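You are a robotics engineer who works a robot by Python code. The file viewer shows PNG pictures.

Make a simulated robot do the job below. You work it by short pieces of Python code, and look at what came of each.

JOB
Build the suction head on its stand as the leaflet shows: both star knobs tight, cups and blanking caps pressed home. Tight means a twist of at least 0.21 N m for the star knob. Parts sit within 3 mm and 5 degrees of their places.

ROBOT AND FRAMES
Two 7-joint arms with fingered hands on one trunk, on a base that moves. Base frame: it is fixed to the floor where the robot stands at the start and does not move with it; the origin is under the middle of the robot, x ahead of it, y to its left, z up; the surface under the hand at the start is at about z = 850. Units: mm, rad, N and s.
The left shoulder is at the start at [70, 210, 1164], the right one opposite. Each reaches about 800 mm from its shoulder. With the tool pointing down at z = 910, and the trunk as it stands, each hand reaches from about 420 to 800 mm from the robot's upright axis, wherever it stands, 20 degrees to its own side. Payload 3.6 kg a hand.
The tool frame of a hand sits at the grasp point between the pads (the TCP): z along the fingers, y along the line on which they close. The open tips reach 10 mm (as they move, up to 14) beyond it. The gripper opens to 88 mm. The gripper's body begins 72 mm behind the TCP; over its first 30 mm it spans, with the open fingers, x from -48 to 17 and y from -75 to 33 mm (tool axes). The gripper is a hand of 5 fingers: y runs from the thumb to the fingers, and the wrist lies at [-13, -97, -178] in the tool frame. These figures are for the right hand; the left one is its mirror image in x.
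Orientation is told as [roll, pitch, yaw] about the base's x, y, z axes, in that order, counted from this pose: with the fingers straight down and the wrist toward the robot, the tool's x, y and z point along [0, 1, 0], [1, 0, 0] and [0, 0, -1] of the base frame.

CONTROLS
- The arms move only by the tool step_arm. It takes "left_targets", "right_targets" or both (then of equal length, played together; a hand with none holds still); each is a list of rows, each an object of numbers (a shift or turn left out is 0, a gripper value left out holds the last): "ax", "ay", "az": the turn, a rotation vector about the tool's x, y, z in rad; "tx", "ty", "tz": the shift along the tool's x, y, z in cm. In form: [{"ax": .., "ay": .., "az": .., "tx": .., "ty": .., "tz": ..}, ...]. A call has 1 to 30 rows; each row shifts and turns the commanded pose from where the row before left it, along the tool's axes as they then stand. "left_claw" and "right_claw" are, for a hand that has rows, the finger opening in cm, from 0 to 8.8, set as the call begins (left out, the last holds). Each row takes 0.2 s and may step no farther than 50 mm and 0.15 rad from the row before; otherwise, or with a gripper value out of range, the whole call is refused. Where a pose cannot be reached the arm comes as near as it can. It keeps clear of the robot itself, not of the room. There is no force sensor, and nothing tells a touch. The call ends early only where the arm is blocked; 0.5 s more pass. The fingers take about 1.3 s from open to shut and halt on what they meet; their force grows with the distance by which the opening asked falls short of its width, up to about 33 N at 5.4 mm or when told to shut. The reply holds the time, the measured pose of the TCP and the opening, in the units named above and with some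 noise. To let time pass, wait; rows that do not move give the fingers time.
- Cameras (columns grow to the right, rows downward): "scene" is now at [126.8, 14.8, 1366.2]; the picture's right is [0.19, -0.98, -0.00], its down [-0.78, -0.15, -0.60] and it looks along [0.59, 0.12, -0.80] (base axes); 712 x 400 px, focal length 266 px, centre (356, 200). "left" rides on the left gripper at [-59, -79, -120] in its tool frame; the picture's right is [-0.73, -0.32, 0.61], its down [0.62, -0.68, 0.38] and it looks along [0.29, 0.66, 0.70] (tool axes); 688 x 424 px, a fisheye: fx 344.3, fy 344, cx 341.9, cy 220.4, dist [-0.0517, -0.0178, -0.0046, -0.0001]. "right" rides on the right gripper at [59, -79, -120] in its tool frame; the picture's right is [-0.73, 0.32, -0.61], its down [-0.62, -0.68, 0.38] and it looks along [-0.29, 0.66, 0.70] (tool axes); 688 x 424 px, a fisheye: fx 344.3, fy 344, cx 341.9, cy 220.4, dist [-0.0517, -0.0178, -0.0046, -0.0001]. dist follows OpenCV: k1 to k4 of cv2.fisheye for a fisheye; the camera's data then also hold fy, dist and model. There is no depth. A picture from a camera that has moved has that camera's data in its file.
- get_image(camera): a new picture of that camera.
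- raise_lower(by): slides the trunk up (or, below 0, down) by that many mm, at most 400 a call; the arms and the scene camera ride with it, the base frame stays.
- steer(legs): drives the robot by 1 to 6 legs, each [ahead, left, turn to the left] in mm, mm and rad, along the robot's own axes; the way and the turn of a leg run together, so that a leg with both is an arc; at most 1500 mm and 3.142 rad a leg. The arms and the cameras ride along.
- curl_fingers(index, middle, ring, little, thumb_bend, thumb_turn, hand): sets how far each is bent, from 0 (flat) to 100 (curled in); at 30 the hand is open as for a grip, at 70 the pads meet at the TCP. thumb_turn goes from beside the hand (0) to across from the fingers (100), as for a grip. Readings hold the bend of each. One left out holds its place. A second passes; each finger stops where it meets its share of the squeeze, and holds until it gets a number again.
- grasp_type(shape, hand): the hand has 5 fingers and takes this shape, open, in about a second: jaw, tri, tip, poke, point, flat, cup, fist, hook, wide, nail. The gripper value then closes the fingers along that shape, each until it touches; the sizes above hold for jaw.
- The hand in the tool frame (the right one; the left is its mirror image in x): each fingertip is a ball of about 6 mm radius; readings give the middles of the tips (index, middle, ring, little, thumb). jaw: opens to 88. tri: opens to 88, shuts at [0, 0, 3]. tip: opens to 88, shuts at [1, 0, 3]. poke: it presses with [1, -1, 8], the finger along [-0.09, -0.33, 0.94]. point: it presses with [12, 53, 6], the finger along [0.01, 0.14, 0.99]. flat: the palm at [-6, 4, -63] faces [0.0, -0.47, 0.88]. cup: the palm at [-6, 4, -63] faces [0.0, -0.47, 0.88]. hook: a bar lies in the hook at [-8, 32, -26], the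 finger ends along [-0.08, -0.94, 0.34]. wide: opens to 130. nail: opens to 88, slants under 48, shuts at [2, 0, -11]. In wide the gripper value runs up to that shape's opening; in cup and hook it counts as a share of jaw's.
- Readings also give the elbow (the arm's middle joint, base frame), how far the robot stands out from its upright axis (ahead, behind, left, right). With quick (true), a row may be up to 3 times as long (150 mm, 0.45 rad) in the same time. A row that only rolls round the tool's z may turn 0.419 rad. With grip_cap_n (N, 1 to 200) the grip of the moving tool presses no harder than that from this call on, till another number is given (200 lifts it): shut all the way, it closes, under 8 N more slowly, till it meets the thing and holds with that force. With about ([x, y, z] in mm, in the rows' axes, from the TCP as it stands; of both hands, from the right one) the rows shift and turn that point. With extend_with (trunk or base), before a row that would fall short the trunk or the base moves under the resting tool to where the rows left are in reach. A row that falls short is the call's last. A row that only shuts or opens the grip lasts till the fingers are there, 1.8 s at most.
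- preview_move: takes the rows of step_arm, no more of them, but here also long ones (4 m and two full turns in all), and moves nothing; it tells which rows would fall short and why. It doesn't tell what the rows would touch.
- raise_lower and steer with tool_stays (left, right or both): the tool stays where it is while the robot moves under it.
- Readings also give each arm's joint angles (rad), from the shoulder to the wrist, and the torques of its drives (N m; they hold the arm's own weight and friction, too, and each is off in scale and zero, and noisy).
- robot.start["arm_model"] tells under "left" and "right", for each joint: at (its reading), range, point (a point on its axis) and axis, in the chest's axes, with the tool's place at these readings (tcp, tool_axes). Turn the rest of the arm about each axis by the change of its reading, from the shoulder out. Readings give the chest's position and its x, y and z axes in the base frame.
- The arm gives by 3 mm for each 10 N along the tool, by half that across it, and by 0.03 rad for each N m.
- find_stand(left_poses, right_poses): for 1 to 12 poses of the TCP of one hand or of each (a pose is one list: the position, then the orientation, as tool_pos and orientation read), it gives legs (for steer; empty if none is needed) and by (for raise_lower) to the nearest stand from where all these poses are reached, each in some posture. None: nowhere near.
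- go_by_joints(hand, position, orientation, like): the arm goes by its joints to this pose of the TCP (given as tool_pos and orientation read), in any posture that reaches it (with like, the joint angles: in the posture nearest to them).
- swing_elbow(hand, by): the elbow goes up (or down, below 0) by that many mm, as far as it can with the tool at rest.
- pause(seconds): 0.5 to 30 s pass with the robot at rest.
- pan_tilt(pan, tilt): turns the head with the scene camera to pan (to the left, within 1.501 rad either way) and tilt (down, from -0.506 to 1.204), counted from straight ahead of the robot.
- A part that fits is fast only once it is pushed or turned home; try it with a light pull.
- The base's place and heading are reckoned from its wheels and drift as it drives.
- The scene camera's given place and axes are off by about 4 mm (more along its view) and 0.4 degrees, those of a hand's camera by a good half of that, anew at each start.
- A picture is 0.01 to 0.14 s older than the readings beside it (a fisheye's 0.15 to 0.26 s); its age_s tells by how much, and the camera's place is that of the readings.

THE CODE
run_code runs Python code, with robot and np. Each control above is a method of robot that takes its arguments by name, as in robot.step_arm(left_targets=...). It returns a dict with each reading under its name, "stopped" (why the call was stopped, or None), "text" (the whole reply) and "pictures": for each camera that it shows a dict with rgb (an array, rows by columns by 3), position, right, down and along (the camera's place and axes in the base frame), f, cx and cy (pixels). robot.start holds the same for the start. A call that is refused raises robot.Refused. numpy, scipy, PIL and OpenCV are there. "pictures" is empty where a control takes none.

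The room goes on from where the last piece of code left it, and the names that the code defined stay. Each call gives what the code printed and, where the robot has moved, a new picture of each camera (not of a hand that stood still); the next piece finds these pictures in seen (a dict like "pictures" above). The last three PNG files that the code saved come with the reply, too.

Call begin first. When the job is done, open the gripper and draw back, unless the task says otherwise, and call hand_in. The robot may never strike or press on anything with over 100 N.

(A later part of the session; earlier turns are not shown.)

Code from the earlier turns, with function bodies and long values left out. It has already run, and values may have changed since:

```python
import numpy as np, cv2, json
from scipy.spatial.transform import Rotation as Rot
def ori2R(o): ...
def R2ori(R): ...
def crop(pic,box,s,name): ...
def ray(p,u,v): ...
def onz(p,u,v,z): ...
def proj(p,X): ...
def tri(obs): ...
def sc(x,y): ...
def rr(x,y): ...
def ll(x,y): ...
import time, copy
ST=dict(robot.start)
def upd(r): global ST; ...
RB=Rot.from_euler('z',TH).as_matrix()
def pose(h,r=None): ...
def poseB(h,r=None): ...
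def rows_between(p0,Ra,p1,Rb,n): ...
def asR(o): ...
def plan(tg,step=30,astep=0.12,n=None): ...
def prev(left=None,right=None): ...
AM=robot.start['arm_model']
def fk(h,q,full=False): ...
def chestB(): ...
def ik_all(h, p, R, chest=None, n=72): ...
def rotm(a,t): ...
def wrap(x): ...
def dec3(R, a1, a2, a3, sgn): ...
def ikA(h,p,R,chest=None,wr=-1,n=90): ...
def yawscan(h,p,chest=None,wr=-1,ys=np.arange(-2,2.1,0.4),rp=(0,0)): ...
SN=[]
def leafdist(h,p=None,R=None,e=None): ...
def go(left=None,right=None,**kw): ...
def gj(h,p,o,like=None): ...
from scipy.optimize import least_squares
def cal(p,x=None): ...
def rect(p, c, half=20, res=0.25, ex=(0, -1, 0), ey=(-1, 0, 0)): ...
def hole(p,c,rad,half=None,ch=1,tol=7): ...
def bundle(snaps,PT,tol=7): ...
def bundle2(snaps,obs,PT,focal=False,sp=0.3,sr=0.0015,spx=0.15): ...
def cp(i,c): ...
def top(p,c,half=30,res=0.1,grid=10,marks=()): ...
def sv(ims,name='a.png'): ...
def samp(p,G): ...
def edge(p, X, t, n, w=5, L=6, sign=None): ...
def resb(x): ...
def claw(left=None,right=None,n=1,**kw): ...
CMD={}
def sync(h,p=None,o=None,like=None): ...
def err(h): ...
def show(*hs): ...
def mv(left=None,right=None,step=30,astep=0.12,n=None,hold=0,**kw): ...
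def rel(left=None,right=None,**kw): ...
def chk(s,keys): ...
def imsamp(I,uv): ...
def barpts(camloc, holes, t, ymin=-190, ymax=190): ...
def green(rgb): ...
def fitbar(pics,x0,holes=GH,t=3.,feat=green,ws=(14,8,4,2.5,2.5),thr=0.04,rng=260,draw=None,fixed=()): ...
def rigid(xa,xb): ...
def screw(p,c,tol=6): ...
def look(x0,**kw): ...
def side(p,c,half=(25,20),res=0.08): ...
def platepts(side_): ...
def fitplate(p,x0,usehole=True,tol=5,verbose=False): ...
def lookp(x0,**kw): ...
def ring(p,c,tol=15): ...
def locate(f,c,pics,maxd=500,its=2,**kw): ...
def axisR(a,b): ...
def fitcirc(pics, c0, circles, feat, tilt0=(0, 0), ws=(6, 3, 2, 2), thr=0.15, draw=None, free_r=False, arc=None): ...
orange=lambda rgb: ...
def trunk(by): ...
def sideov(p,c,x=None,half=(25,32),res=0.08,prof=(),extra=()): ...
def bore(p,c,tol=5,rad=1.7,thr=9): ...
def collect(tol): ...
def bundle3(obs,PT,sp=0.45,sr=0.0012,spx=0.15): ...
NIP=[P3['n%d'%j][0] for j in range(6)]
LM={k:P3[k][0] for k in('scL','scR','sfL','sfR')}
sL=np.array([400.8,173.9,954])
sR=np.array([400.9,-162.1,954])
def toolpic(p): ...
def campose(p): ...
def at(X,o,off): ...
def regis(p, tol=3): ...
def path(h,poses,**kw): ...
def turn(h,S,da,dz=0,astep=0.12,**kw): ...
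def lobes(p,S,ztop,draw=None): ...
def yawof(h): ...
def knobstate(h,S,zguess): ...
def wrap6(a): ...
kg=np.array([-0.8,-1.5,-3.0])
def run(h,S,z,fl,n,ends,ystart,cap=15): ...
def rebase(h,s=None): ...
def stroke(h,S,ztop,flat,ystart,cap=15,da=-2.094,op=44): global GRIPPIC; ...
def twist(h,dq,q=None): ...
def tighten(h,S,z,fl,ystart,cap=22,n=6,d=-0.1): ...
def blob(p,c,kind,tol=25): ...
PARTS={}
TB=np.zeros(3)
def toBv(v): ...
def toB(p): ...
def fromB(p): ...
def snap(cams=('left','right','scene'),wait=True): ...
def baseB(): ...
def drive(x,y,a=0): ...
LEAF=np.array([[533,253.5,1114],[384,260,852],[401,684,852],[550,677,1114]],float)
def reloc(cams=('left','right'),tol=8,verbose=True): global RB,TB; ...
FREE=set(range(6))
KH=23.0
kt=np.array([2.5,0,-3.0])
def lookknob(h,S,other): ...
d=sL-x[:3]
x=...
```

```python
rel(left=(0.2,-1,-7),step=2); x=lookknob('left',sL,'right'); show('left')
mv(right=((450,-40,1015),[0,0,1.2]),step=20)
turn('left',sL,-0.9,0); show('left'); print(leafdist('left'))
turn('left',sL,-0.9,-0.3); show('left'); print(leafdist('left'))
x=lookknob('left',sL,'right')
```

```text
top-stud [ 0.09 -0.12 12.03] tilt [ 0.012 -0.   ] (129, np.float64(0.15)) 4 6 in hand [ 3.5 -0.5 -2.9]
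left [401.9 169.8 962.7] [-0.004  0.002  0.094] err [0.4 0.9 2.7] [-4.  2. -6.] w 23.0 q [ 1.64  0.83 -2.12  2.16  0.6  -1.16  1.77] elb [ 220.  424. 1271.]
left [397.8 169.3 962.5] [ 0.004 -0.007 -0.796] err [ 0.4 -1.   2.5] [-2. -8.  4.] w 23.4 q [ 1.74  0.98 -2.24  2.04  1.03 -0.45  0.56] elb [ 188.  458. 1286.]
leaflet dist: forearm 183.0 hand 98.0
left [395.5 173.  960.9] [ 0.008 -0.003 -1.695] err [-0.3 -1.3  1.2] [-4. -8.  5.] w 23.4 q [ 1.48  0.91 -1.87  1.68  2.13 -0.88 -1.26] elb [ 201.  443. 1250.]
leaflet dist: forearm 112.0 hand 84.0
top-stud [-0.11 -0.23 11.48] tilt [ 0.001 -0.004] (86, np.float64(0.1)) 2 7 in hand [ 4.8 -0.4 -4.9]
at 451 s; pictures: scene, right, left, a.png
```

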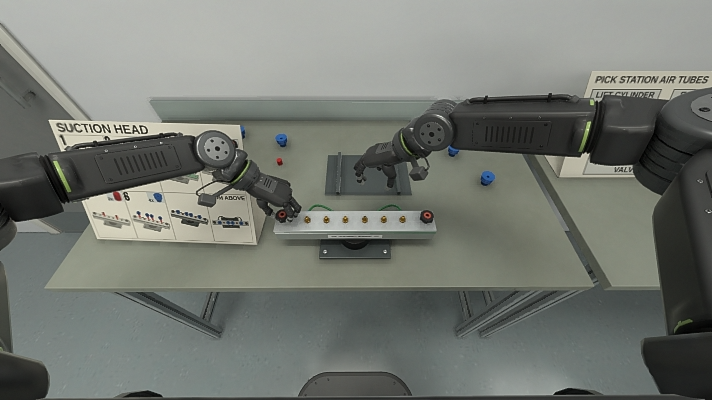

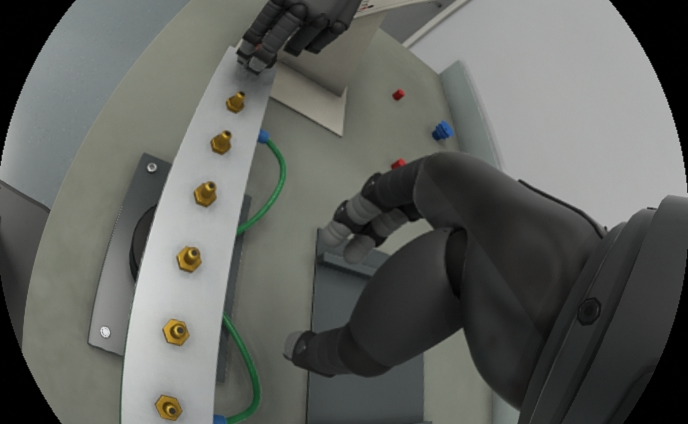

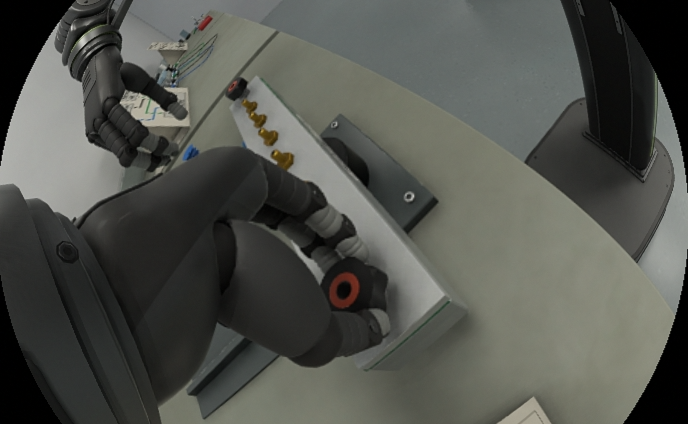

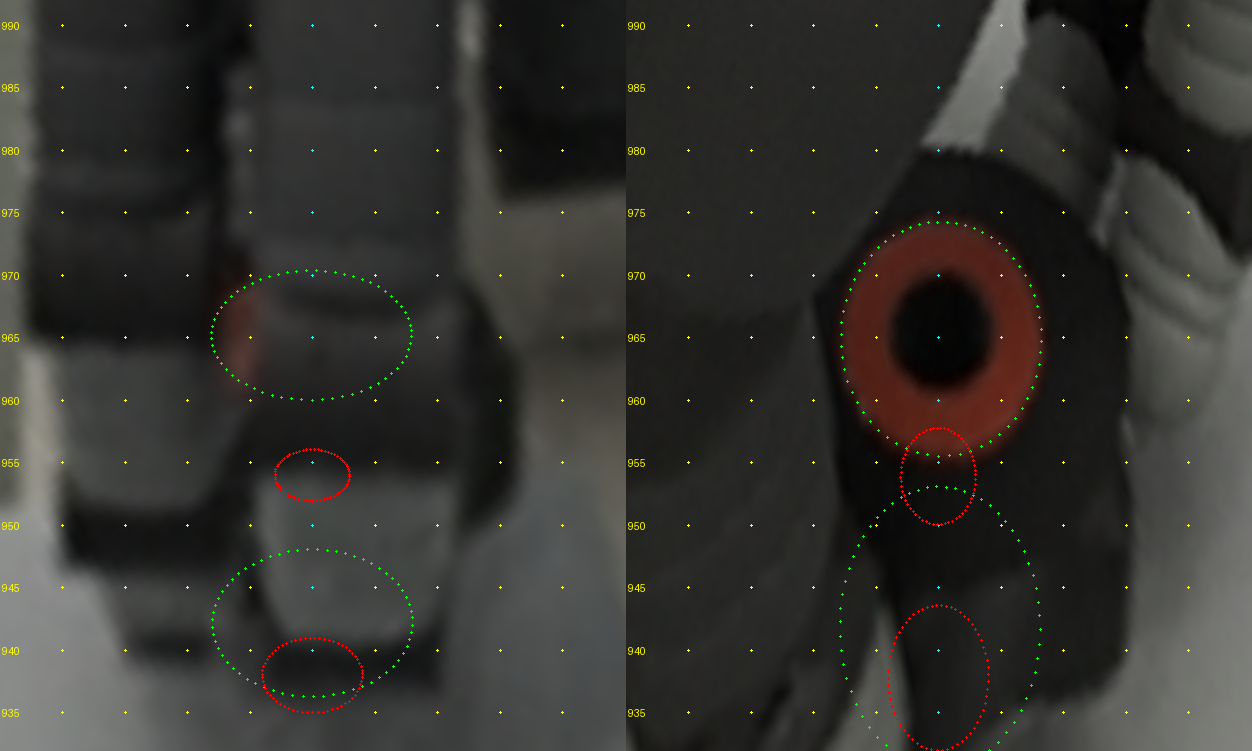

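```python
claw(left=44); upd(robot.pause(seconds=0.5)); zl,lb,p=knobstate('left',sL,965.5); print(zl,lb); rebase('left',SN[-1]); fll=lb[0]
zl,fll=run('left',sL,zl,fll,7,(-1.75,-1.4),-0.15)
```

```text
965.6825193927373 (np.float64(0.4076262831922144), array([15.09,  1.31,  0.93,  0.42,  0.5 ]), 102, np.float64(0.15))
yaw -0.64->-1.40 w 24.9->24.0 ztop 965.83 slip 0.02 (101, np.float64(0.17)) err [-1.3 -1.9  0.8] [-4. -1.  5.] rel [-4. -1.  5.] dtq [-0.94 -1.79  0.03  1.44  0.62 -0.27  0.09] tips [ -7.1  17.7   6.4  17.2  -0.2 -21.3] [ -8.   15.9   7.   16.   -0.2 -21.3]
yaw -0.34->-1.75 w 24.9->22.8 ztop 965.58 slip 0.01 (90, np.float64(0.1)) err [-0.2 -0.5 -0.1] [-3.  8.  0.] rel [ 0.  8. -1.] dtq [ 0.41  0.33 -0.54  0.25  0.12 -0.59  0.06] tips [ -8.2  16.9   6.8  15.9  -0.1 -22. ] [ -8.2  16.9   8.8  16.7   0.  -20.9]
yaw 0.35->-1.40 w 23.0->20.2 ztop 964.86 slip -0.01 (100, np.float64(0.15)) err [ 0.3 -1.4  1.3] [-3. -7.  9.] rel [-2.  4.  7.] dtq [-1.62 -0.52 -0.24  1.55  0.66 -0.89  0.19] tips [ -6.3  16.1   7.2  15.8   0.3 -22.3] [ -7.9  16.1   7.2  15.8   2.1 -21.1]
yaw -0.37->-1.75 w 25.8->22.8 ztop 964.45 slip 0.02 (92, np.float64(0.1)) err [ 0.4 -1.9 -1.1] [2. 5. 0.] rel [3. 5. 2.] dtq [ 1.11  1.01  0.84 -1.13 -0.34  0.26 -0.1 ] tips [ -7.9  16.    7.   15.7  -0.1 -21.5] [ -7.9  16.    8.3  16.4  -0.1 -21.5]
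yaw 0.36->-1.40 w 23.3->21.5 ztop 964.13 slip 0.02 (93, np.float64(0.09)) err [ 2.1 -1.  -0.2] [-8. -7. -2.] rel [-7. -4. -3.] dtq [ 0.68  2.69 -0.1  -1.49 -0.42 -0.74 -0.09] tips [ -7.1  15.    8.1  13.7   0.4 -23. ] [ -7.5  16.3   6.9  15.2   0.7 -22.4]
yaw -0.33->-1.75 w 24.7->23.6 ztop 963.96 slip 0.02 (98, np.float64(0.17)) err [-0.8 -0.5  0.6] [ 3.  9. -3.] rel [4. 9. 1.] dtq [-0.19 -0.96  0.61  0.91  0.54 -0.64  0.12] tips [ -7.3  17.    8.   17.6  -0.2 -20.5] [ -7.3  17.    7.1  17.7   1.  -19.8]
yaw 0.36->-1.40 w 24.1->22.2 ztop 963.57 slip 0.01 (100, np.float64(0.12)) err [-0.8 -1.4 -0.9] [-5.  1.  5.] rel [-3.  1.  4.] dtq [-0.3   0.02  0.5  -0.5   0.   -0.34 -0.02] tips [ -7.1  15.9   7.7  16.   -0.3 -21.6] [ -8.   16.4   6.1  14.7  -0.3 -21.6]
at 532 s; pictures: scene, left
```

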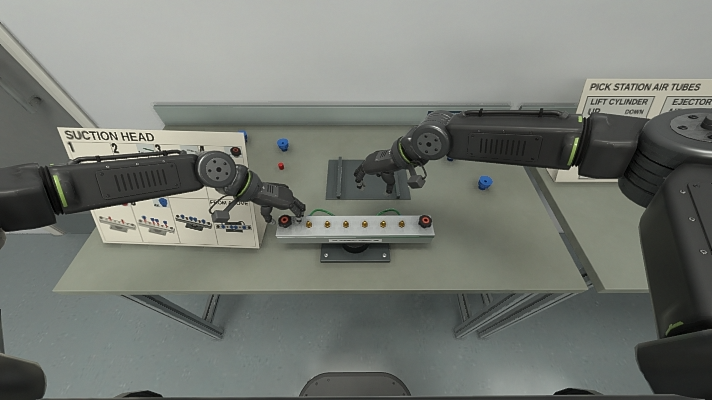

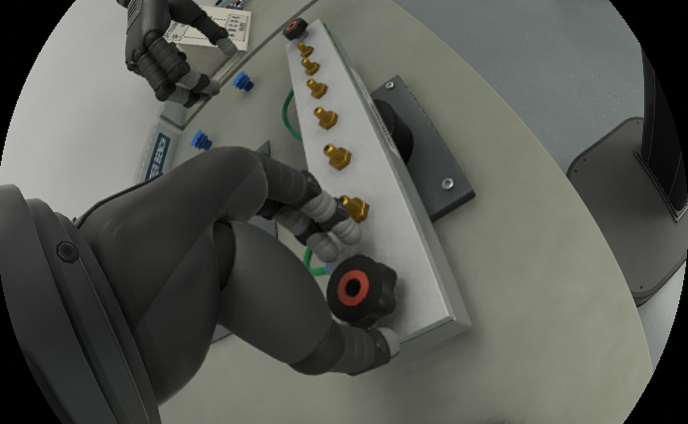

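```python
zl,fll=run('left',sL,zl,fll,10,(-1.75,-1.4),-0.12)
```

```text
yaw -0.35->-1.75 w 25.0->23.1 ztop 963.02 slip 0.03 (102, np.float64(0.1)) err [ 1.7 -1.7 -1. ] [-5.  1.  5.] rel [-2.  2.  4.] dtq [-0.77  1.13 -0.55 -1.27 -0.45 -0.31 -0.04] tips [ -7.2  15.6   8.1  16.4  -0.1 -23.8] [ -9.4  14.5   7.6  16.   -0.6 -22.3]
yaw 0.38->-1.40 w 21.4->21.2 ztop 962.92 slip 0.02 (97, np.float64(0.08)) err [ 0.7 -1.5 -1.2] [-4. -7.  1.] rel [-4. -5.  1.] dtq [-0.78  2.69 -1.21 -1.34 -0.62 -0.69 -0.1 ] tips [ -7.5  13.4   6.7  15.    0.1 -23.6] [ -9.9  15.9   8.   16.   -0.3 -22.3]
yaw -0.33->-1.75 w 28.8->26.9 ztop 962.59 slip 0.03 (96, np.float64(0.11)) err [ 0.8 -0.6  0.6] [ 1.  4. -1.] rel [ 2.  4. -1.] dtq [ 1.18 -0.05  0.39  0.02  0.25 -0.53  0.  ] tips [ -6.7  18.3   7.1  17.3   1.  -20.5] [ -6.7  18.3   7.7  17.    1.  -20.5]
yaw 0.37->-1.40 w 24.1->22.2 ztop 962.57 slip 0.02 (99, np.float64(0.13)) err [-0.1 -1.2  0.8] [-9. -2.  0.] rel [-9. -2.  0.] dtq [-0.51 -0.42  0.39 -0.12  0.16 -0.09 -0.01] tips [ -6.5  15.1   8.   16.    0.5 -22.8] [ -6.5  15.1   8.   16.    0.5 -22.8]
yaw -0.33->-1.75 w 23.0->22.5 ztop 962.05 slip 0.01 (86, np.float64(0.09)) err [ 0.  -2.2  0.4] [-4.  9.  4.] rel [-4.  9.  4.] dtq [ 1.66  1.5   0.47 -0.61 -0.09 -0.31 -0.06] tips [ -8.1  17.4   7.   17.6  -0.1 -20.8] [ -7.   16.9   7.4  17.5  -0.1 -20.8]
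yaw 0.35->-1.40 w 23.8->22.0 ztop 961.97 slip 0.04 (98, np.float64(0.15)) err [0.7 0.2 0.1] [-12. -12.   2.] rel [-12.  -8.   0.] dtq [ 0.11 -0.28  0.61  1.15  0.41 -0.57  0.03] tips [ -7.3  16.2   7.6  14.7  -0.2 -22.6] [ -8.2  16.1   7.9  14.3   0.  -20.6]
yaw -0.32->-1.75 w 26.0->23.5 ztop 961.21 slip 0.02 (91, np.float64(0.09)) err [ 1.4 -1.6 -0.8] [-2.  7.  4.] rel [-2.  7.  4.] dtq [ 0.51 -0.54  0.91 -0.73  0.01  0.39 -0.06] tips [ -6.9  18.1   8.2  16.8  -0.5 -20.4] [ -8.2  17.3   8.1  15.7  -0.5 -20.4]
yaw 0.37->-1.40 w 22.8->20.3 ztop 961.23 slip 0.02 (94, np.float64(0.09)) err [0.9 0.7 0. ] [-14.  -9.   6.] rel [-10.  -4.   5.] dtq [-0.02  0.28  0.34  0.04  0.23 -0.72  0.05] tips [ -6.5  15.8   8.1  14.1   1.6 -21.5] [ -7.8  17.1   7.6  16.3   0.5 -21.6]
yaw -0.33->-1.75 w 21.8->20.5 ztop 960.27 slip 0.05 (91, np.float64(0.14)) err [-0.2 -0.1  0.5] [-2.  4.  5.] rel [-4.  5.  3.] dtq [ 0.98 -0.89  0.42  0.92  0.55 -0.53  0.03] tips [ -7.5  16.1   6.5  16.5  -0.1 -20.2] [ -7.4  16.2   6.8  16.3   0.  -18.3]
yaw 0.40->-1.40 w 24.3->22.0 ztop 961.07 slip 0.34 (100, np.float64(0.14)) err [ 1.7  0.5 -1.4] [ 0. -8.  8.] rel [-1. -1. -3.] dtq [-1.11 -0.44 -0.81  1.24  0.19 -1.08 -0.21] tips [ -7.3  16.6   6.9  14.7   0.8 -23.3] [ -8.2  17.    9.   15.4  -3.4 -21.1]
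slipped / stalled
at 647 s; pictures: scene, left
```

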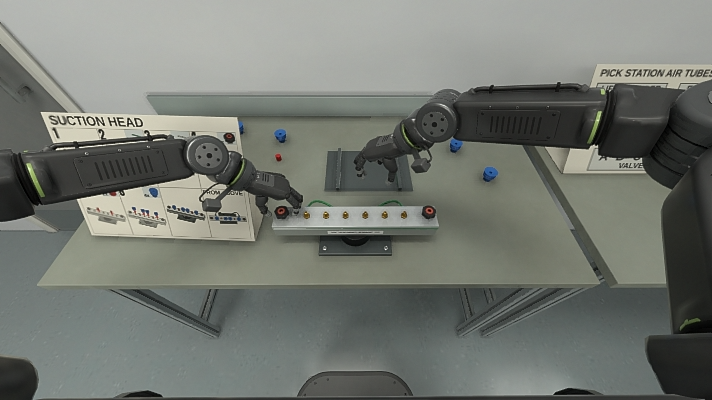

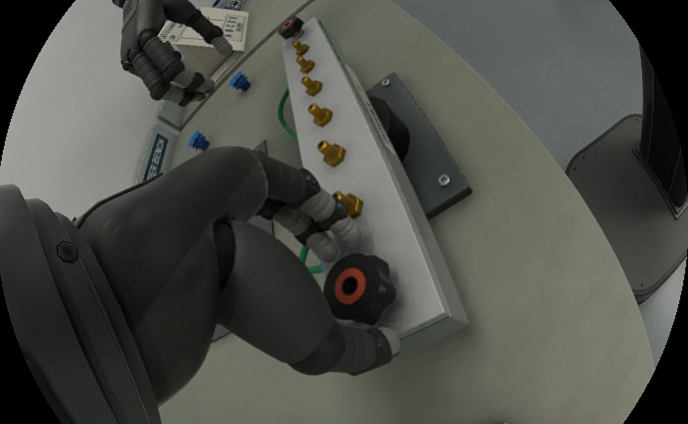

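```python
print(toB(ST['chest position']))
zl,fll=tighten('left',sL,961,fll,-0.2,cap=28,n=7)
zl,fll=tighten('left',sL,961,fll,-0.2,cap=200,n=6)
```

```text
[ -70.292    2.392 1254.6  ]
grip yaw -0.02 windup tool 5.7 cam 5.5 e [-0.1 -1.  -1.6] w 22.0 tq [-0.46 -0.02  0.05] lobe 1.04 [ -7.   15.4   7.9  16.4   0.3 -20.6]
0 yaw -0.12 windup tool 4.7 cam 5.2 e [-0.  -1.1 -1.6] w 20.0 tq [-0.54  0.32 -0.02] lobe 1.04 [ -7.3  15.1  10.7  15.2  -2.2 -20.9]
1 yaw -0.22 windup tool 13.7 cam 13.7 e [-0.1 -1.1 -1.5] w 20.1 tq [-0.01  0.32 -0.14] lobe 1.02 [ -6.9  15.6   7.6  16.7  -3.2 -20.8]
2 yaw -0.32 windup tool 16.7 cam 18.0 e [ 0.1 -1.  -1.4] w 19.9 tq [-0.13  0.29 -0.27] lobe 1.02 [ -4.2  16.2   6.6  14.9  -3.2 -20.8]
3 yaw -0.42 windup tool 9.7 cam 9.1 e [-2.8 -4.2 -0.2] w 20.4 tq [-0.99 -0.63 -0.38] lobe 0.85 [ -5.6  14.6   9.7  16.1   1.  -19.5]
4 yaw -0.52 windup tool 8.7 cam 9.6 e [-0.8 -3.9 -0.4] w 19.6 tq [-1.1  -0.63 -0.42] lobe 0.78 [ -7.2  15.4   9.7  16.    0.3 -19.7]
5 yaw -0.62 windup tool 7.7 cam 9.5 e [-4.1 -5.5 -0.6] w 19.5 tq [-1.47 -1.02 -0.4 ] lobe 0.67 [ -8.4  12.5  10.7  17.5   3.2 -19.6]
6 yaw -0.72 windup tool 1.7 cam 1.6 e [-4.5 -5.7  1. ] w 18.4 tq [-1.75 -0.99 -0.38] lobe 0.67 [ -7.3  10.5   6.3  18.    0.5 -19.9]
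free yaw -0.72 windup tool 2.7 cam 4.9 e [-1.5 -0.6  1.1] w 44.9 tq [-0.13  0.38  0.  ] lobe 0.68 [ -8.4  28.3   6.5  28.1   0.9 -29.3]
wrench (array([ 9.163,  9.469,  1.711,  0.01 , -0.011, -0.002]), np.float64(0.06382443577739204))
lobes 1.04 -> 0.67, z 961.01 -> 960.96
grip yaw -0.37 windup tool -1.5 cam -2.2 e [-2.2 -0.3 -0.4] w 19.5 tq [-0.61  0.35  0.04] lobe 0.69 [ -7.2  14.6   9.2  17.3   0.  -20.6]
0 yaw -0.47 windup tool 10.5 cam 9.0 e [0.6 0.2 0.2] w 18.2 tq [-0.13  0.97  0.06] lobe 0.68 [ -8.3  13.9   3.8  15.9  -3.3 -21.1]
1 yaw -0.57 windup tool 11.5 cam 11.6 e [0.9 0.4 0.2] w 18.3 tq [ 0.1   1.07 -0.06] lobe 0.67 [ -8.   15.4   4.7  16.1  -4.5 -21. ]
2 yaw -0.67 windup tool 14.5 cam 15.0 e [ 1.  -1.6  0. ] w 18.4 tq [-0.38  0.84 -0.19] lobe 0.66 [ -4.8  14.9   5.2  16.1  -3.5 -21.3]
3 yaw -0.77 windup tool 13.5 cam 12.7 e [ 1.2 -1.4  0. ] w 18.4 tq [-0.52  0.78 -0.38] lobe 0.61 [ -6.7  15.3   5.2  16.1  -5.  -20.9]
4 yaw -0.87 windup tool 16.5 cam 15.6 e [ 1.3 -1.4  0.1] w 18.4 tq [-0.34  0.58 -0.36] lobe 0.53 [ -6.7  15.3   5.2  16.1  -4.8 -20. ]
5 yaw -0.97 windup tool 15.5 cam 14.7 e [ 1.3 -1.1  0.2] w 18.8 tq [-0.33  0.34 -0.39] lobe 0.45 [ -6.7  15.3   5.2  16.1  -5.7 -19.1]
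free yaw -0.97 windup tool 1.5 cam 1.5 e [ 0.4 -0.7  0.5] w 43.6 tq [0.05 0.42 0.02] lobe 0.47 [ -6.1  28.5   6.3  27.5   0.8 -27.9]
wrench (array([ 0.056,  3.002,  3.747,  0.003, -0.   , -0.455]), np.float64(0.06946463175567588))
lobes 0.69 -> 0.47, z 961.04 -> 961.01
at 679 s; pictures: scene, left
```

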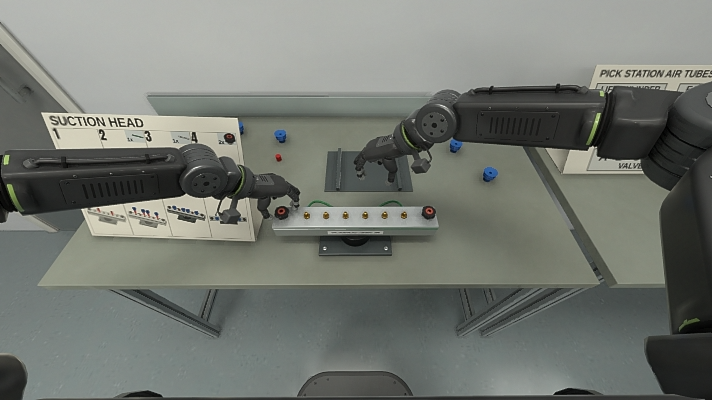

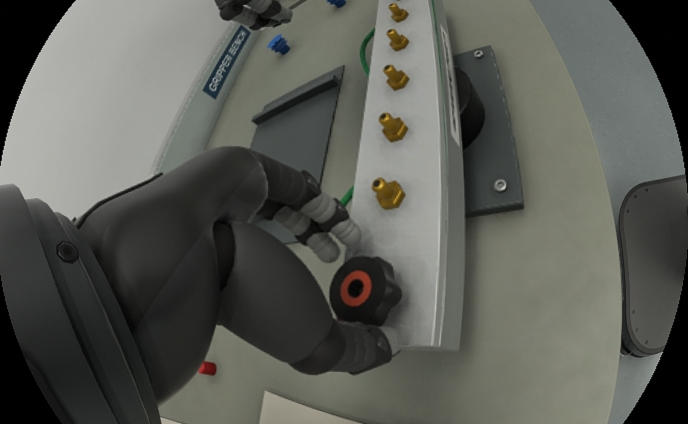

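```python
rel(left=(0,0,50),step=12); rebase('left')
mv(left=((400,140,1050),[0,0,-0.2]),right=((410,-150,1020),[0,0,0.5]),step=25)
mv(right=at(np.r_[sR[:2],1000],[0,0,0.25],kg),step=15); rebase('right')
z,lb,p=knobstate('right',sR,961); print(z,lb)
mv(right=at(np.r_[sR[:2],961],[0,0,lb[0]],kg),step=8); rebase('right')
z,fl=tighten('right',sR,961,lb[0],0.3,cap=22,n=3)
```

```text
961.2497186638282 (np.float64(0.2285098696819754), array([15.23,  1.23,  0.75,  0.14, -0.04]), 105, np.float64(0.07))
grip yaw 0.23 windup tool -7.4 cam -6.2 e [-1.7  1.3 -0.4] w 23.0 tq [-0.8  -0.14 -0.02] lobe 0.24 [  7.2  17.4  -7.6  18.6   0.7 -18.6]
0 yaw 0.13 windup tool -2.4 cam -2.9 e [-1.9  1.1 -0.6] w 22.6 tq [-0.54 -0.19  0.01] lobe 0.25 [  7.5  16.7  -7.8  18.8  -1.5 -19.6]
1 yaw 0.03 windup tool 1.6 cam 2.5 e [-2.   1.6 -0.7] w 22.2 tq [-0.57 -0.81 -0.02] lobe 0.19 [  7.5  16.1  -7.8  18.8  -1.4 -19.1]
2 yaw -0.07 windup tool 4.5 cam 4.3 e [-1.2  3.  -0.6] w 21.3 tq [-0.54 -1.11  0.03] lobe 0.19 [  7.2  14.9  -6.3  19.3  -2.6 -19. ]
free yaw -0.07 windup tool -2.4 cam -4.5 e [ 0.2  0.9 -1.2] w 44.2 tq [-0.51 -0.03  0.04] lobe 0.22 [  6.8  28.1  -7.4  28.    0.7 -28.8]
wrench (array([-0.963, -4.88 ,  2.554, -0.004,  0.   , -0.158]), np.float64(0.0588903096291899))
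lobes 0.22 -> 0.22, z 961.17 -> 961.48
at 697 s; pictures: scene, right, left
```

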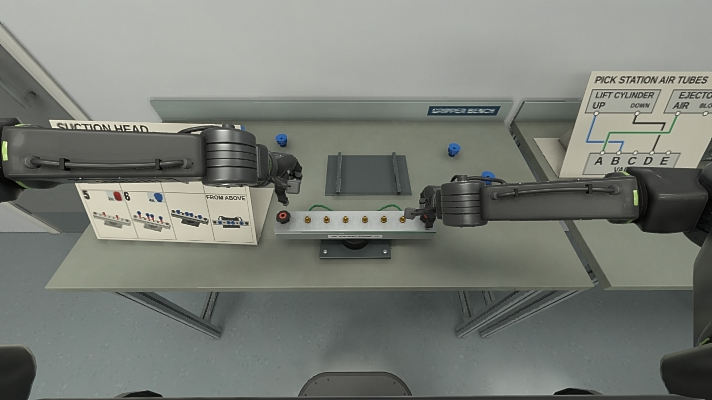

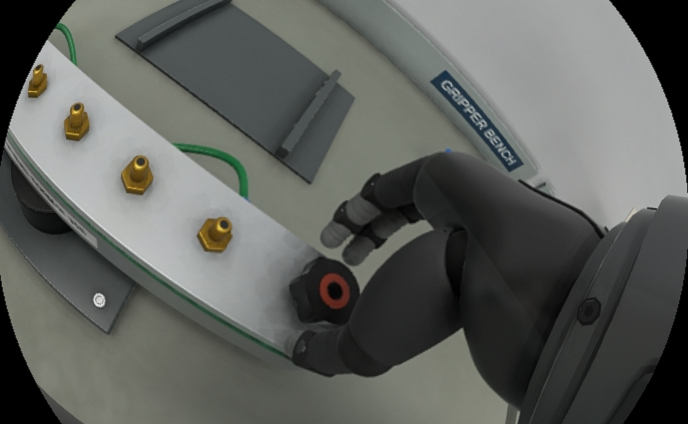

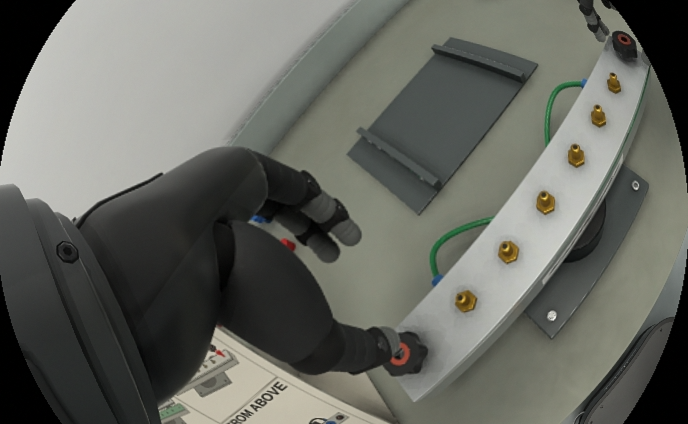

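```python
rel(right=(0,0,55),step=12); rebase('right')
def best_views(X,n,minel=0,maxel=1.5,kind='red',upto=None):
    out=[]
    for i in range(upto or len(SN)):
        for c in('left','right'):
            if c in SN[i]:
                p=cp(i,c); D=p['position']-X; el=np.arctan2(D[2],np.hypot(*D[:2]))
                if minel<el<maxel and np.linalg.norm(D)<480:
                    h=blob(p,X,kind,8)
                    if h: out.append((np.linalg.norm(D),i,c,round(el,2),h[1]))
    out.sort(); return out[:n]
b=best_views(PARTS['cap1'],2,upto=51)+best_views(PARTS['cap1'],1,0,0.6,upto=51); print(b)
sv([side(cp(i,c),PARTS['cap1'],half=(20,22),res=0.09) for _,i,c,_,_ in b])
b=best_views(PARTS['cupC'],1,0,0.7,kind='blue',upto=51)+best_views(PARTS['cupA'],1,0,0.6,kind='blue',upto=51)+best_views(PARTS['cupB'],1,0,0.5,kind='blue',upto=51); print(b)
sv([side(cp(i,c),PARTS[k]-[0,0,3],half=(22,32),res=0.1) for (_,i,c,_,_),k in zip(b,('cupC','cupA','cupB'))],'b.png')
```

```text
[(np.float64(228.1793092861718), 30, 'left', np.float64(0.61), np.float64(334.24362571416617)), (np.float64(236.92002206743845), 31, 'left', np.float64(0.65), np.float64(339.0334161970769)), (np.float64(417.0813864766176), 26, 'left', np.float64(0.52), np.float64(344.85413198369247))]
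[(np.float64(334.75409387829734), 15, 'right', np.float64(0.62), np.float64(1135.3264499953066)), (np.float64(472.02559088593193), 13, 'left', np.float64(0.59), np.float64(1161.570352730483)), (np.float64(467.32170942681887), 40, 'right', np.float64(0.37), np.float64(1114.5851243842649))]
at 699 s; pictures: scene, right, a.png, b.png
```

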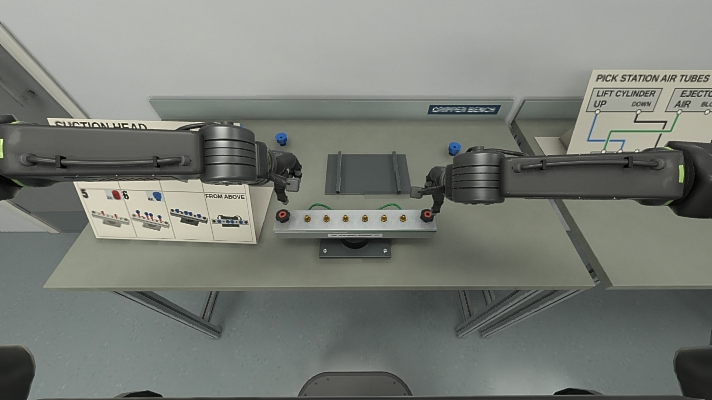

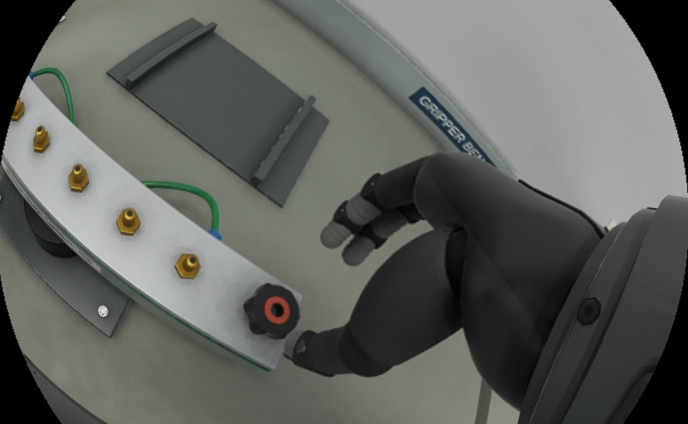

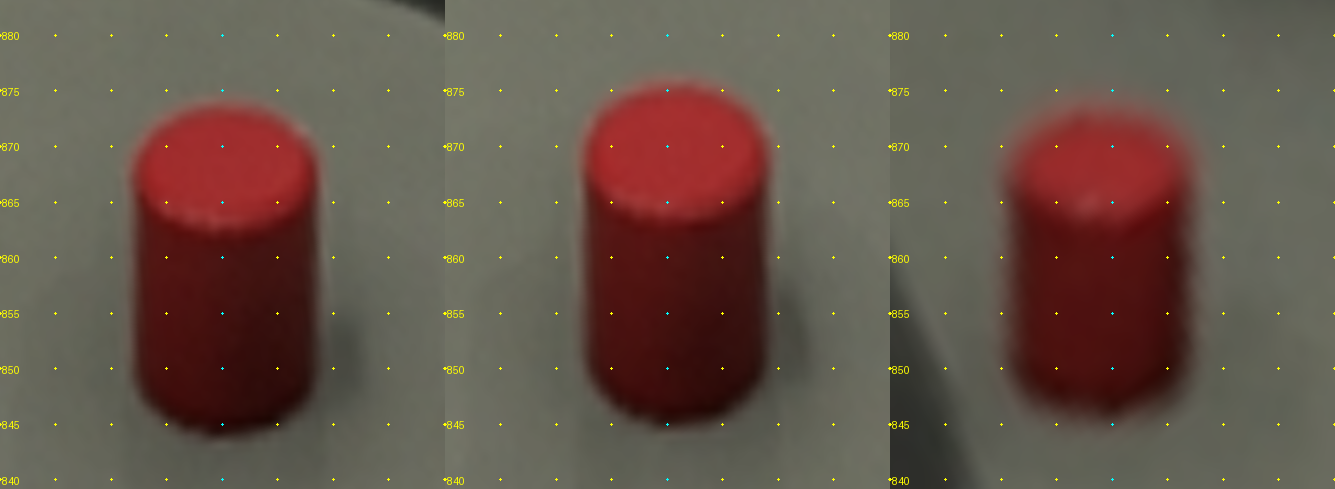

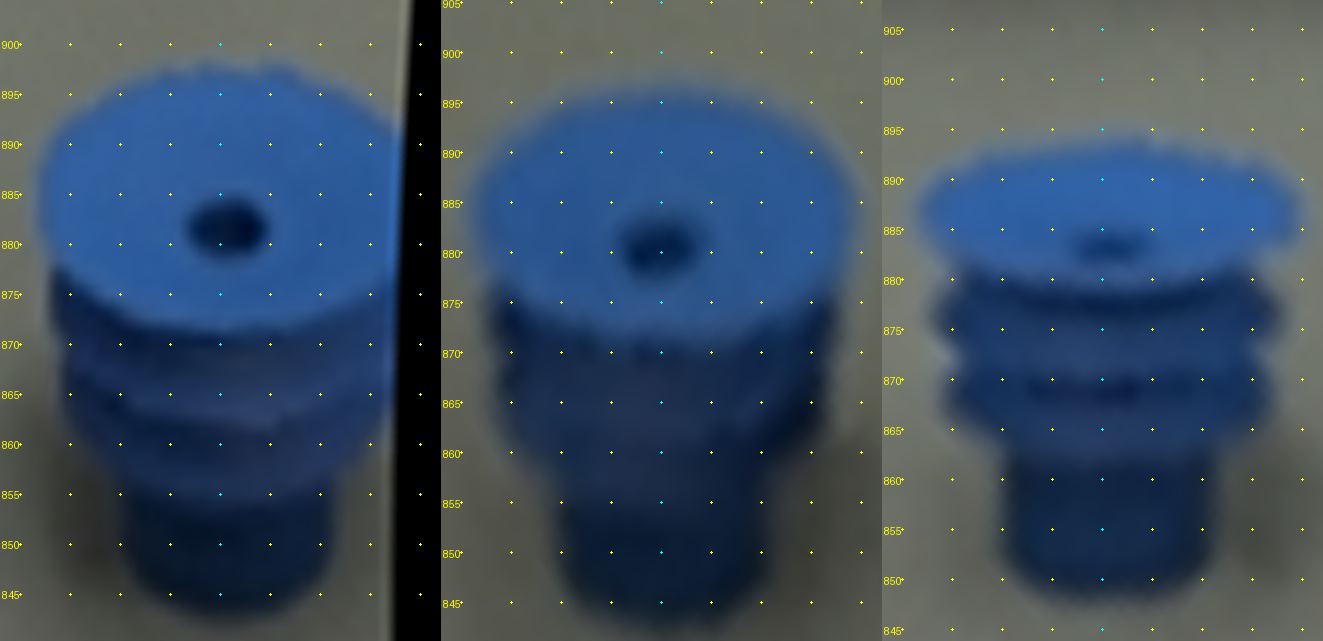

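```python
a_,b_=np.meshgrid(np.linspace(0,1,21),np.linspace(0,1,29)); LG=LEAF[0]+a_.reshape(-1,1)*(LEAF[1]-LEAF[0])+b_.reshape(-1,1)*(LEAF[3]-LEAF[0])
from scipy.spatial import cKDTree
LT=cKDTree(LG)
def clear(h,p,R,e,sh):
    R=asR(R); p=np.array(p,float); sx=-1 if h=='left' else 1; w=p+R@[-13*sx,-97,-178]; t=np.linspace(0,1,12)[:,None]
    P=np.vstack([sh+t*(e-sh),e+t*(w-e),w+t*(p-w),[p+R@[65*sx,-85,-130]],[p+R@[0,45,-40]],[p+R@[0,-40,-40]],[p+R@[-30*sx,10,-60]]])
    r=np.r_[np.full(12,70),np.linspace(68,50,12),np.linspace(55,25,12),40,22,22,30]
    return (LT.query(P)[0]-r).min().round(0),(905-P[:,0]-r+np.where(P[:,2]>960,15,0)).min().round(0)
def shoulder(h,base,zc):
    return np.array([base[0],base[1],zc])+Rot.from_euler('z',base[2]).apply([71,210 if h=='left' else -210,0])
def posture(h,p,o,base,zc,sw):
    # elbow at swivel sw (0=up, pi/2=outward); returns joint margin, elbow
    m=AM[h]; ax=np.array(m['axis']);ax/=np.linalg.norm(ax,axis=1)[:,None]; pt=np.array(m['point']); at_=np.array(m['at']); rg=np.array(m['range'])
    Rc=Rot.from_euler('z',base[2]).as_matrix(); c=np.array([base[0],base[1],zc])+Rc@[4,0,0]
    T0=np.array(m['tool_axes']).T; U,_,V=np.linalg.svd(T0);T0=U@V
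    S=pt[1];W0=pt[5]; Rg=Rc.T@asR(o)@T0.T; W=Rc.T@(np.array(p)-c)+Rg@(W0-np.array(m['tcp']))
    q4=np.linspace(0.45,2.513,300); Ws=rotm(ax[3],q4-at_[3])@(W0-pt[3])+pt[3]-S; d=np.linalg.norm(Ws,axis=1); D=np.linalg.norm(W-S)
    if D>d.max() or D<d.min(): return None
    i=np.argmin(abs(d-D)); u=Ws[i]/d[i]; v=(W-S)/D; k=np.cross(u,v); Ra=rotm(k,np.arctan2(np.linalg.norm(k),u@v))
    up=np.array([0,0,1.])-v*v[2]; up/=np.linalg.norm(up); out=np.cross(up,v)*(1 if h=='left' else -1)
    e0=Ra@(pt[3]-S); e0-=v*(e0@v); sw=np.atleast_1d(sw); tg=np.outer(np.cos(sw),up)+np.outer(np.sin(sw),out)
    R123=rotm(v,np.arctan2(np.cross(e0,tg)@v,tg@e0))@Ra; Rw=np.einsum('nji,jk->nik',R123@rotm(ax[3],q4[i]-at_[3]),Rg); E=(R123@(pt[3]-S)+S)@Rc.T+c
    best=np.full(len(sw),-9.);Qb=np.zeros((len(sw),7))
    for s1 in(1,-1):
        for s2 in(1,-1):
            q=wrap(np.c_[dec3(R123,*ax[:3],s1)+at_[:3],np.full(len(sw),q4[i]),dec3(Rw,*ax[4:],s2)+at_[4:]]); mg=np.minimum(q-rg[:,0],rg[:,1]-q).min(1)
            mg[(q[:,5]>0)|(q[:,2]>0)]=-9; b=mg>best; best[b]=mg[b]; Qb[b]=q[b]
    return best,E,Qb
SW=np.radians([35,55,75])
def evalp(h,p,yaw,base,zc):
    r=posture(h,p,[0,0,yaw],base,zc,SW)
    if r is None: return None
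    return r[0],np.array([clear(h,p,[0,0,yaw],e,shoulder(h,base,zc)) for e in r[1]])
TG={'cap1':(679,250,867),'cap2':(697,440,867),'cupA':(769,255,872),'cupD':(811,408,872)}
t=time.time()
for k,p in TG.items():
    for h in('left','right'):
        res=[]
        for bx in(90,150):
            for by in np.arange(-100,501,75):
                for zc in(1200,1300,1400):
                    for yaw in np.arange(-1.8,1.81,0.45):
                        r=evalp(h,p,yaw,(bx,by,0),zc)
                        if r and r[0].min()>0.12: res.append((r[1][:,0].min(),bx,by,zc,round(yaw,2),r[0].min().round(2),r[1][:,1].min()))
        res.sort(reverse=True); print(k,h); [print('   ',np.array(x)) for x in res[:5]]
print(time.time()-t)
```

```text
cap1 left
    [ -50.     90.   -100.   1400.     -0.      0.13  159.  ]
cap1 right
cap2 left
    [ -29.    150.    -25.   1400.      1.35    0.18  138.  ]
    [ -44.     90.     50.   1400.      0.45    0.15  145.  ]
    [ -45.    150.     50.   1400.     -0.      0.15  141.  ]
    [ -45.    150.    -25.   1400.      0.45    0.22  145.  ]
    [ -45.    150.    -25.   1400.     -0.      0.17  141.  ]
cap2 right
cupA left
cupA right
cupD left
cupD right
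15.517059326171875
at 699 s; pictures: none, as the robot has not moved
```

```python
r=posture('left',(774,110,870),[0,0,0.61],(107,-107,0),1274,np.radians([-75,-35,0,35,55,75,100]))
print(r[0]);print(r[1]);print(r[2])
```

```text
[-2.225 -2.408 -0.573 -0.018  0.321  0.434  0.303]
[[ 444.273  -23.864 1183.756]
 [ 472.515   17.432 1240.262]
 [ 485.31    79.935 1258.499]
 [ 481.959  143.646 1240.262]
 [ 473.019  171.486 1215.498]
 [ 460.177  188.685 1183.756]
 [ 441.028  192.207 1140.145]]
[[-1.874 -2.626 -1.305  0.947 -1.799 -0.45   0.305]
 [-1.605 -2.809 -0.563  0.947  3.135 -0.237  1.068]
 [ 1.612 -0.075 -3.138  0.947  1.895 -0.413  1.797]
 [ 1.538  0.183 -2.584  0.947  1.332 -0.695  1.82 ]
 [ 1.432  0.299 -2.245  0.947  1.082 -0.847  1.737]
 [ 1.288  0.372 -1.884  0.947  0.844 -0.98   1.62 ]
 [ 1.081  0.387 -1.415  0.947  0.548 -1.11   1.44 ]]
at 699 s; pictures: none, as the robot has not moved
```

```python
SW=np.radians([60,72,85])
for k,p in TG.items():
    for h in('left','right'):
        res=[]
        for bx in(90,150):
            for by in np.arange(-250,601,75):
                for zc in(1200,1300,1400,1480):
                    for yaw in np.arange(-1.8,1.81,0.45):
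                        r=evalp(h,p,yaw,(bx,by,0),zc)
                        if r and r[0].min()>0.1: res.append((r[1][:,0].min(),bx,by,zc,round(yaw,2),r[0].min().round(2),r[1][:,1].min()))
        res.sort(reverse=True); print(k,h); [print('   ',np.array(x)) for x in res[:6]]
```

```text
cap1 left
    [  56.    150.   -250.   1400.      1.35    0.49  156.  ]
    [  50.     90.   -250.   1300.      1.35    0.33  156.  ]
    [  23.    150.   -250.   1400.      0.9     0.72  176.  ]
    [  23.    150.   -250.   1300.      1.35    0.2   156.  ]
    [  22.    150.   -175.   1400.      1.35    0.3   156.  ]
    [  22.     90.   -175.   1400.      0.9     0.53  176.  ]
cap1 right
    [ 139.    150.    200.   1200.      1.8     0.24  151.  ]
    [ 139.   150.   125.  1200.     1.8    0.2  151. ]
    [ 135.    150.    275.   1200.      1.8     0.26  151.  ]
    [ 124.    150.    200.   1300.      1.8     0.15  151.  ]
    [ 123.    150.    350.   1200.      1.8     0.27  151.  ]
    [ 121.   150.   275.  1300.     1.8    0.2  151. ]
cap2 left
    [ -26.    150.    200.   1400.      1.35    0.11  138.  ]
    [ -29.    150.    125.   1400.      1.35    0.18  138.  ]
    [ -32.    150.    425.   1300.     -1.8     0.16  133.  ]
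    [ -32.    150.     50.   1400.      1.35    0.29  138.  ]
    [ -33.    150.    425.   1400.     -0.9     0.32  148.  ]
    [ -33.    150.    -25.   1400.      1.35    0.46  138.  ]
cap2 right
    [   8.    150.    350.   1200.      1.35    0.4   147.  ]
    [   2.    150.    425.   1200.      1.35    0.38  147.  ]
    [   2.    150.    275.   1200.      1.35    0.23  147.  ]
    [  -5.    150.    350.   1200.      1.8     0.19  133.  ]
    [  -5.    150.    350.   1200.      0.9     0.39  148.  ]
    [  -7.    150.    425.   1200.      1.8     0.22  133.  ]
cupA left
    [  38.    150.   -250.   1200.      1.35    0.17   66.  ]
    [  36.   150.  -250.  1300.     0.9    0.6   86. ]
    [  31.    150.   -175.   1300.      1.35    0.25   66.  ]
    [   6.    150.   -250.   1200.      0.9     0.41   86.  ]
    [   5.    150.   -250.   1300.      0.45    0.64   73.  ]
    [   3.     90.   -175.   1200.      0.9     0.39   86.  ]
cupA right
    [ 137.    150.    200.   1200.      1.35    0.25   75.  ]
    [ 133.    150.    275.   1200.      1.35    0.26   75.  ]
    [ 132.    150.    200.   1200.      0.9     0.41   76.  ]
    [ 131.    150.    125.   1200.      0.9     0.23   76.  ]
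    [ 127.   150.   275.  1200.     0.9    0.4   76. ]
    [ 116.    150.    350.   1200.      1.35    0.23   75.  ]
cupD left
    [ -24.    150.    200.   1300.      0.9     0.27   44.  ]
    [ -26.    150.    275.   1300.      0.9     0.27   44.  ]
    [ -26.    150.    275.   1300.     -0.9     0.18   34.  ]
    [ -27.    150.    275.   1300.      0.45    0.38   31.  ]
    [ -27.    150.    125.   1300.      0.9     0.34   44.  ]
    [ -28.    150.    350.   1300.     -0.      0.37   27.  ]
cupD right
    [  -6.    150.    350.   1200.      0.45    0.35   31.  ]
    [  -8.    150.    425.   1200.      0.9     0.42   34.  ]
    [  -8.    150.    425.   1200.      0.45    0.41   31.  ]
    [ -11.    150.    350.   1200.      0.9     0.32   34.  ]
    [ -22.    150.    425.   1300.      0.45    0.37   31.  ]
    [ -23.    150.    500.   1300.      0.9     0.21   34.  ]
at 699 s; pictures: none, as the robot has not moved
```

```python
res=[]
for bx in(60,120):
  for hd in(0.4,0.7,1.0):
    for by in np.arange(0,451,75):
      for zc in(1200,1275):
        row=[]
        for k in('cap2','cupD','cap1','cupA'):
            best=(-99,0,0)
            for yaw in(0.45,0.9,1.25,1.6,1.95):
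                r=evalp('right',TG[k],yaw,(bx,by,hd),zc)
                if r and r[0].min()>0.15 and r[1][:,1].min()>20: best=max(best,(r[1][:,0].min(),yaw,r[0].min().round(2)))
            row+=list(best)
            if best[0]<0: break
        if len(row)==12: res.append([min(row[0],row[3]),bx,by,hd,zc]+row)
res.sort(reverse=True); print(np.array2string(np.array(res[:16]),max_line_width=200,precision=2))
```

```text
[[  81.    120.    150.      1.   1275.     81.      1.95    0.27  103.      1.25    0.57  152.      1.95    0.47  183.      1.6     0.35]
 [  74.    120.     75.      1.   1275.     74.      1.6     0.47   90.      0.9     0.53  152.      1.95    0.43  195.      1.95    0.22]
 [  68.    120.    150.      0.7  1200.     68.      1.6     0.39   85.      0.9     0.42  152.      1.95    0.24  183.      1.6     0.34]
 [  65.    120.    225.      1.   1200.     65.      1.95    0.19   73.      1.25    0.22  139.      1.95    0.17  132.      0.9     0.19]
 [  64.    120.      0.      1.   1200.     64.      1.6     0.44   76.      0.9     0.49  152.      1.95    0.23  208.      1.95    0.22]
 [  63.    120.    225.      0.7  1275.     63.      1.6     0.41   78.      0.9     0.46  152.      1.95    0.4   171.      1.6     0.28]
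 [  57.    120.    300.      0.7  1275.     57.      1.95    0.29   71.      0.9     0.46  139.      1.95    0.42  147.      1.25    0.46]
 [  57.    120.    150.      0.7  1275.     57.      1.6     0.41   65.      0.9     0.47  152.      1.95    0.36  183.      1.6     0.27]
 [  47.     60.    225.      1.   1200.     47.      1.6     0.25   58.      0.9     0.35   86.      1.25    0.21  -99.      0.      0.  ]
 [  45.    120.    300.      0.4  1200.     45.      1.6     0.38   54.      0.9     0.41  140.      1.95    0.3   148.      1.25    0.33]
 [  41.    120.    375.      0.7  1275.     41.      1.95    0.34   52.      0.9     0.49  112.      1.95    0.3   116.      1.25    0.35]
 [  40.    120.    225.      0.4  1200.     40.      1.6     0.39   42.      0.9     0.44  151.      1.95    0.31  163.      1.6     0.24]
 [  37.     60.    150.      1.   1275.     37.      1.6     0.33   38.      0.9     0.62  144.      1.95    0.32  153.      1.25    0.42]
 [  36.    120.    375.      0.4  1200.     36.      1.6     0.34   43.      0.9     0.39  122.      1.95    0.26  126.      1.25    0.32]
 [  36.     60.     75.      1.   1200.     38.      1.6     0.37   36.      0.9     0.52  152.      1.95    0.23  173.      1.6     0.26]
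 [  32.    120.    300.      0.4  1275.     32.      1.6     0.33   33.      0.9     0.44  134.      1.95    0.32  141.      1.25    0.35]]
at 699 s; pictures: none, as the robot has not moved
```

```python
mv(left=((400,170,1100),[0,0,-0.2]),right=((420,-200,1100),[0,0,0.3]),step=25)
mv(left=((400,200,1260),[0,0,-0.3]),right=((420,-200,1260),[0,0,0.5]),step=25); show()
drive(-420,100)
upd(robot.pan_tilt(pan=0,tilt=0.8))
```

```text
left [ 400.4  197.6 1262. ] [-0.001  0.003 -0.305] err [ 0.4 -2.4  2. ] [-0.  3. -5.] w 43.6 q [ 2.22  1.06 -1.76  2.07  1.6  -1.26  0.75] elb [ 140.  467. 1380.]
right [ 419.6 -199.2 1260.7] [-0.004 -0.002  0.502] err [-0.4  0.8  0.7] [-3. -4.  2.] w 43.6 q [ 2.14  1.08 -1.71  1.96  1.7  -1.21  0.43] elb [ 145. -463. 1366.]
base [-424.119  102.367    0.001]
at 707 s; pictures: scene, right, left
```

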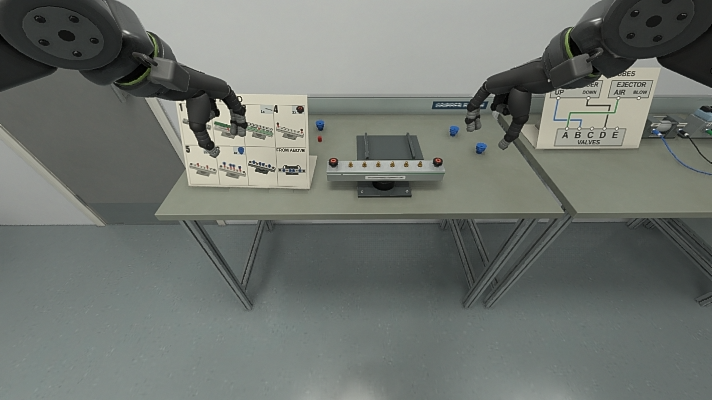

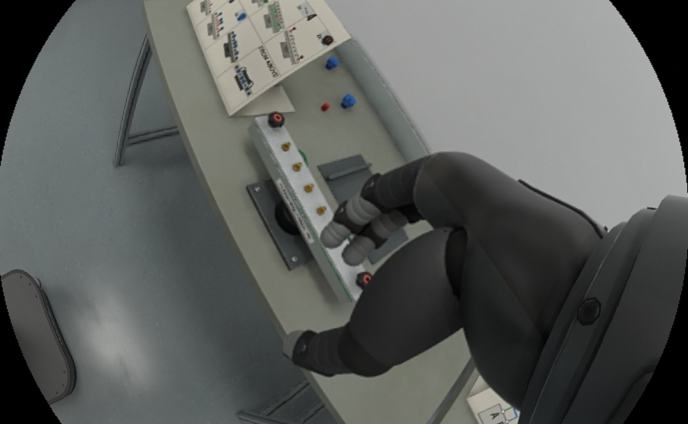

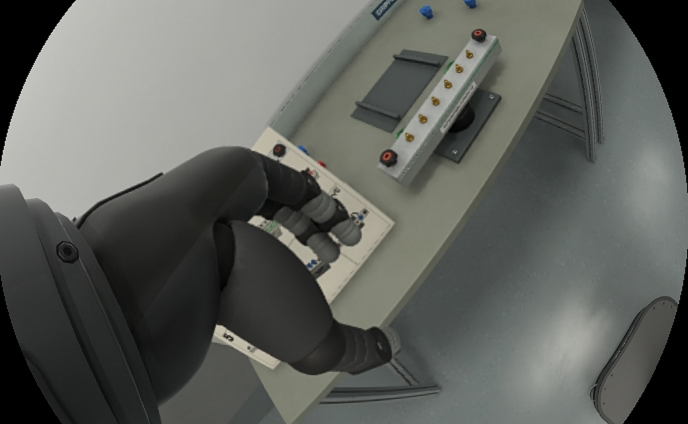

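```python
drive(-60,150,0.9); drive(115,150,0.9); show()
print(ST['stands out'],toB(ST['chest position']))
upd(robot.pan_tilt(pan=-0.6,tilt=0.9))
def clr(h): 
    p,R=poseB(h); return clear(h,p,R,toB(ST[h+'_elbow']),shoulder(h,baseB(),ST['chest position'][2]))
print(clr('left'),clr('right'))
```

```text
base [-56.001 152.075   0.915]
base [114.844 153.165   0.919]
left [ 248.4  647.8 1262. ] [0.    0.003 0.616] err [-1.6  0.4  0.6] [0. 0. 0.] w 43.6 q [ 2.22  1.06 -1.76  2.07  1.6  -1.26  0.75] elb [-124.  601. 1375.]
right [ 577.8  422.1 1261. ] [-0.004 -0.001  1.417] err [ 1.4 -0.3 -0.3] [-0. -1. -1.] w 43.6 q [ 2.14  1.08 -1.71  1.96  1.7  -1.21  0.44] elb [ 620.   43. 1364.]
[548.0, 267.0, 532.0, 535.0] [ 118.517  155.694 1273.7  ]
(np.float64(302.0), np.float64(612.0)) (np.float64(127.0), np.float64(230.0))
at 717 s; pictures: scene, right, left
```

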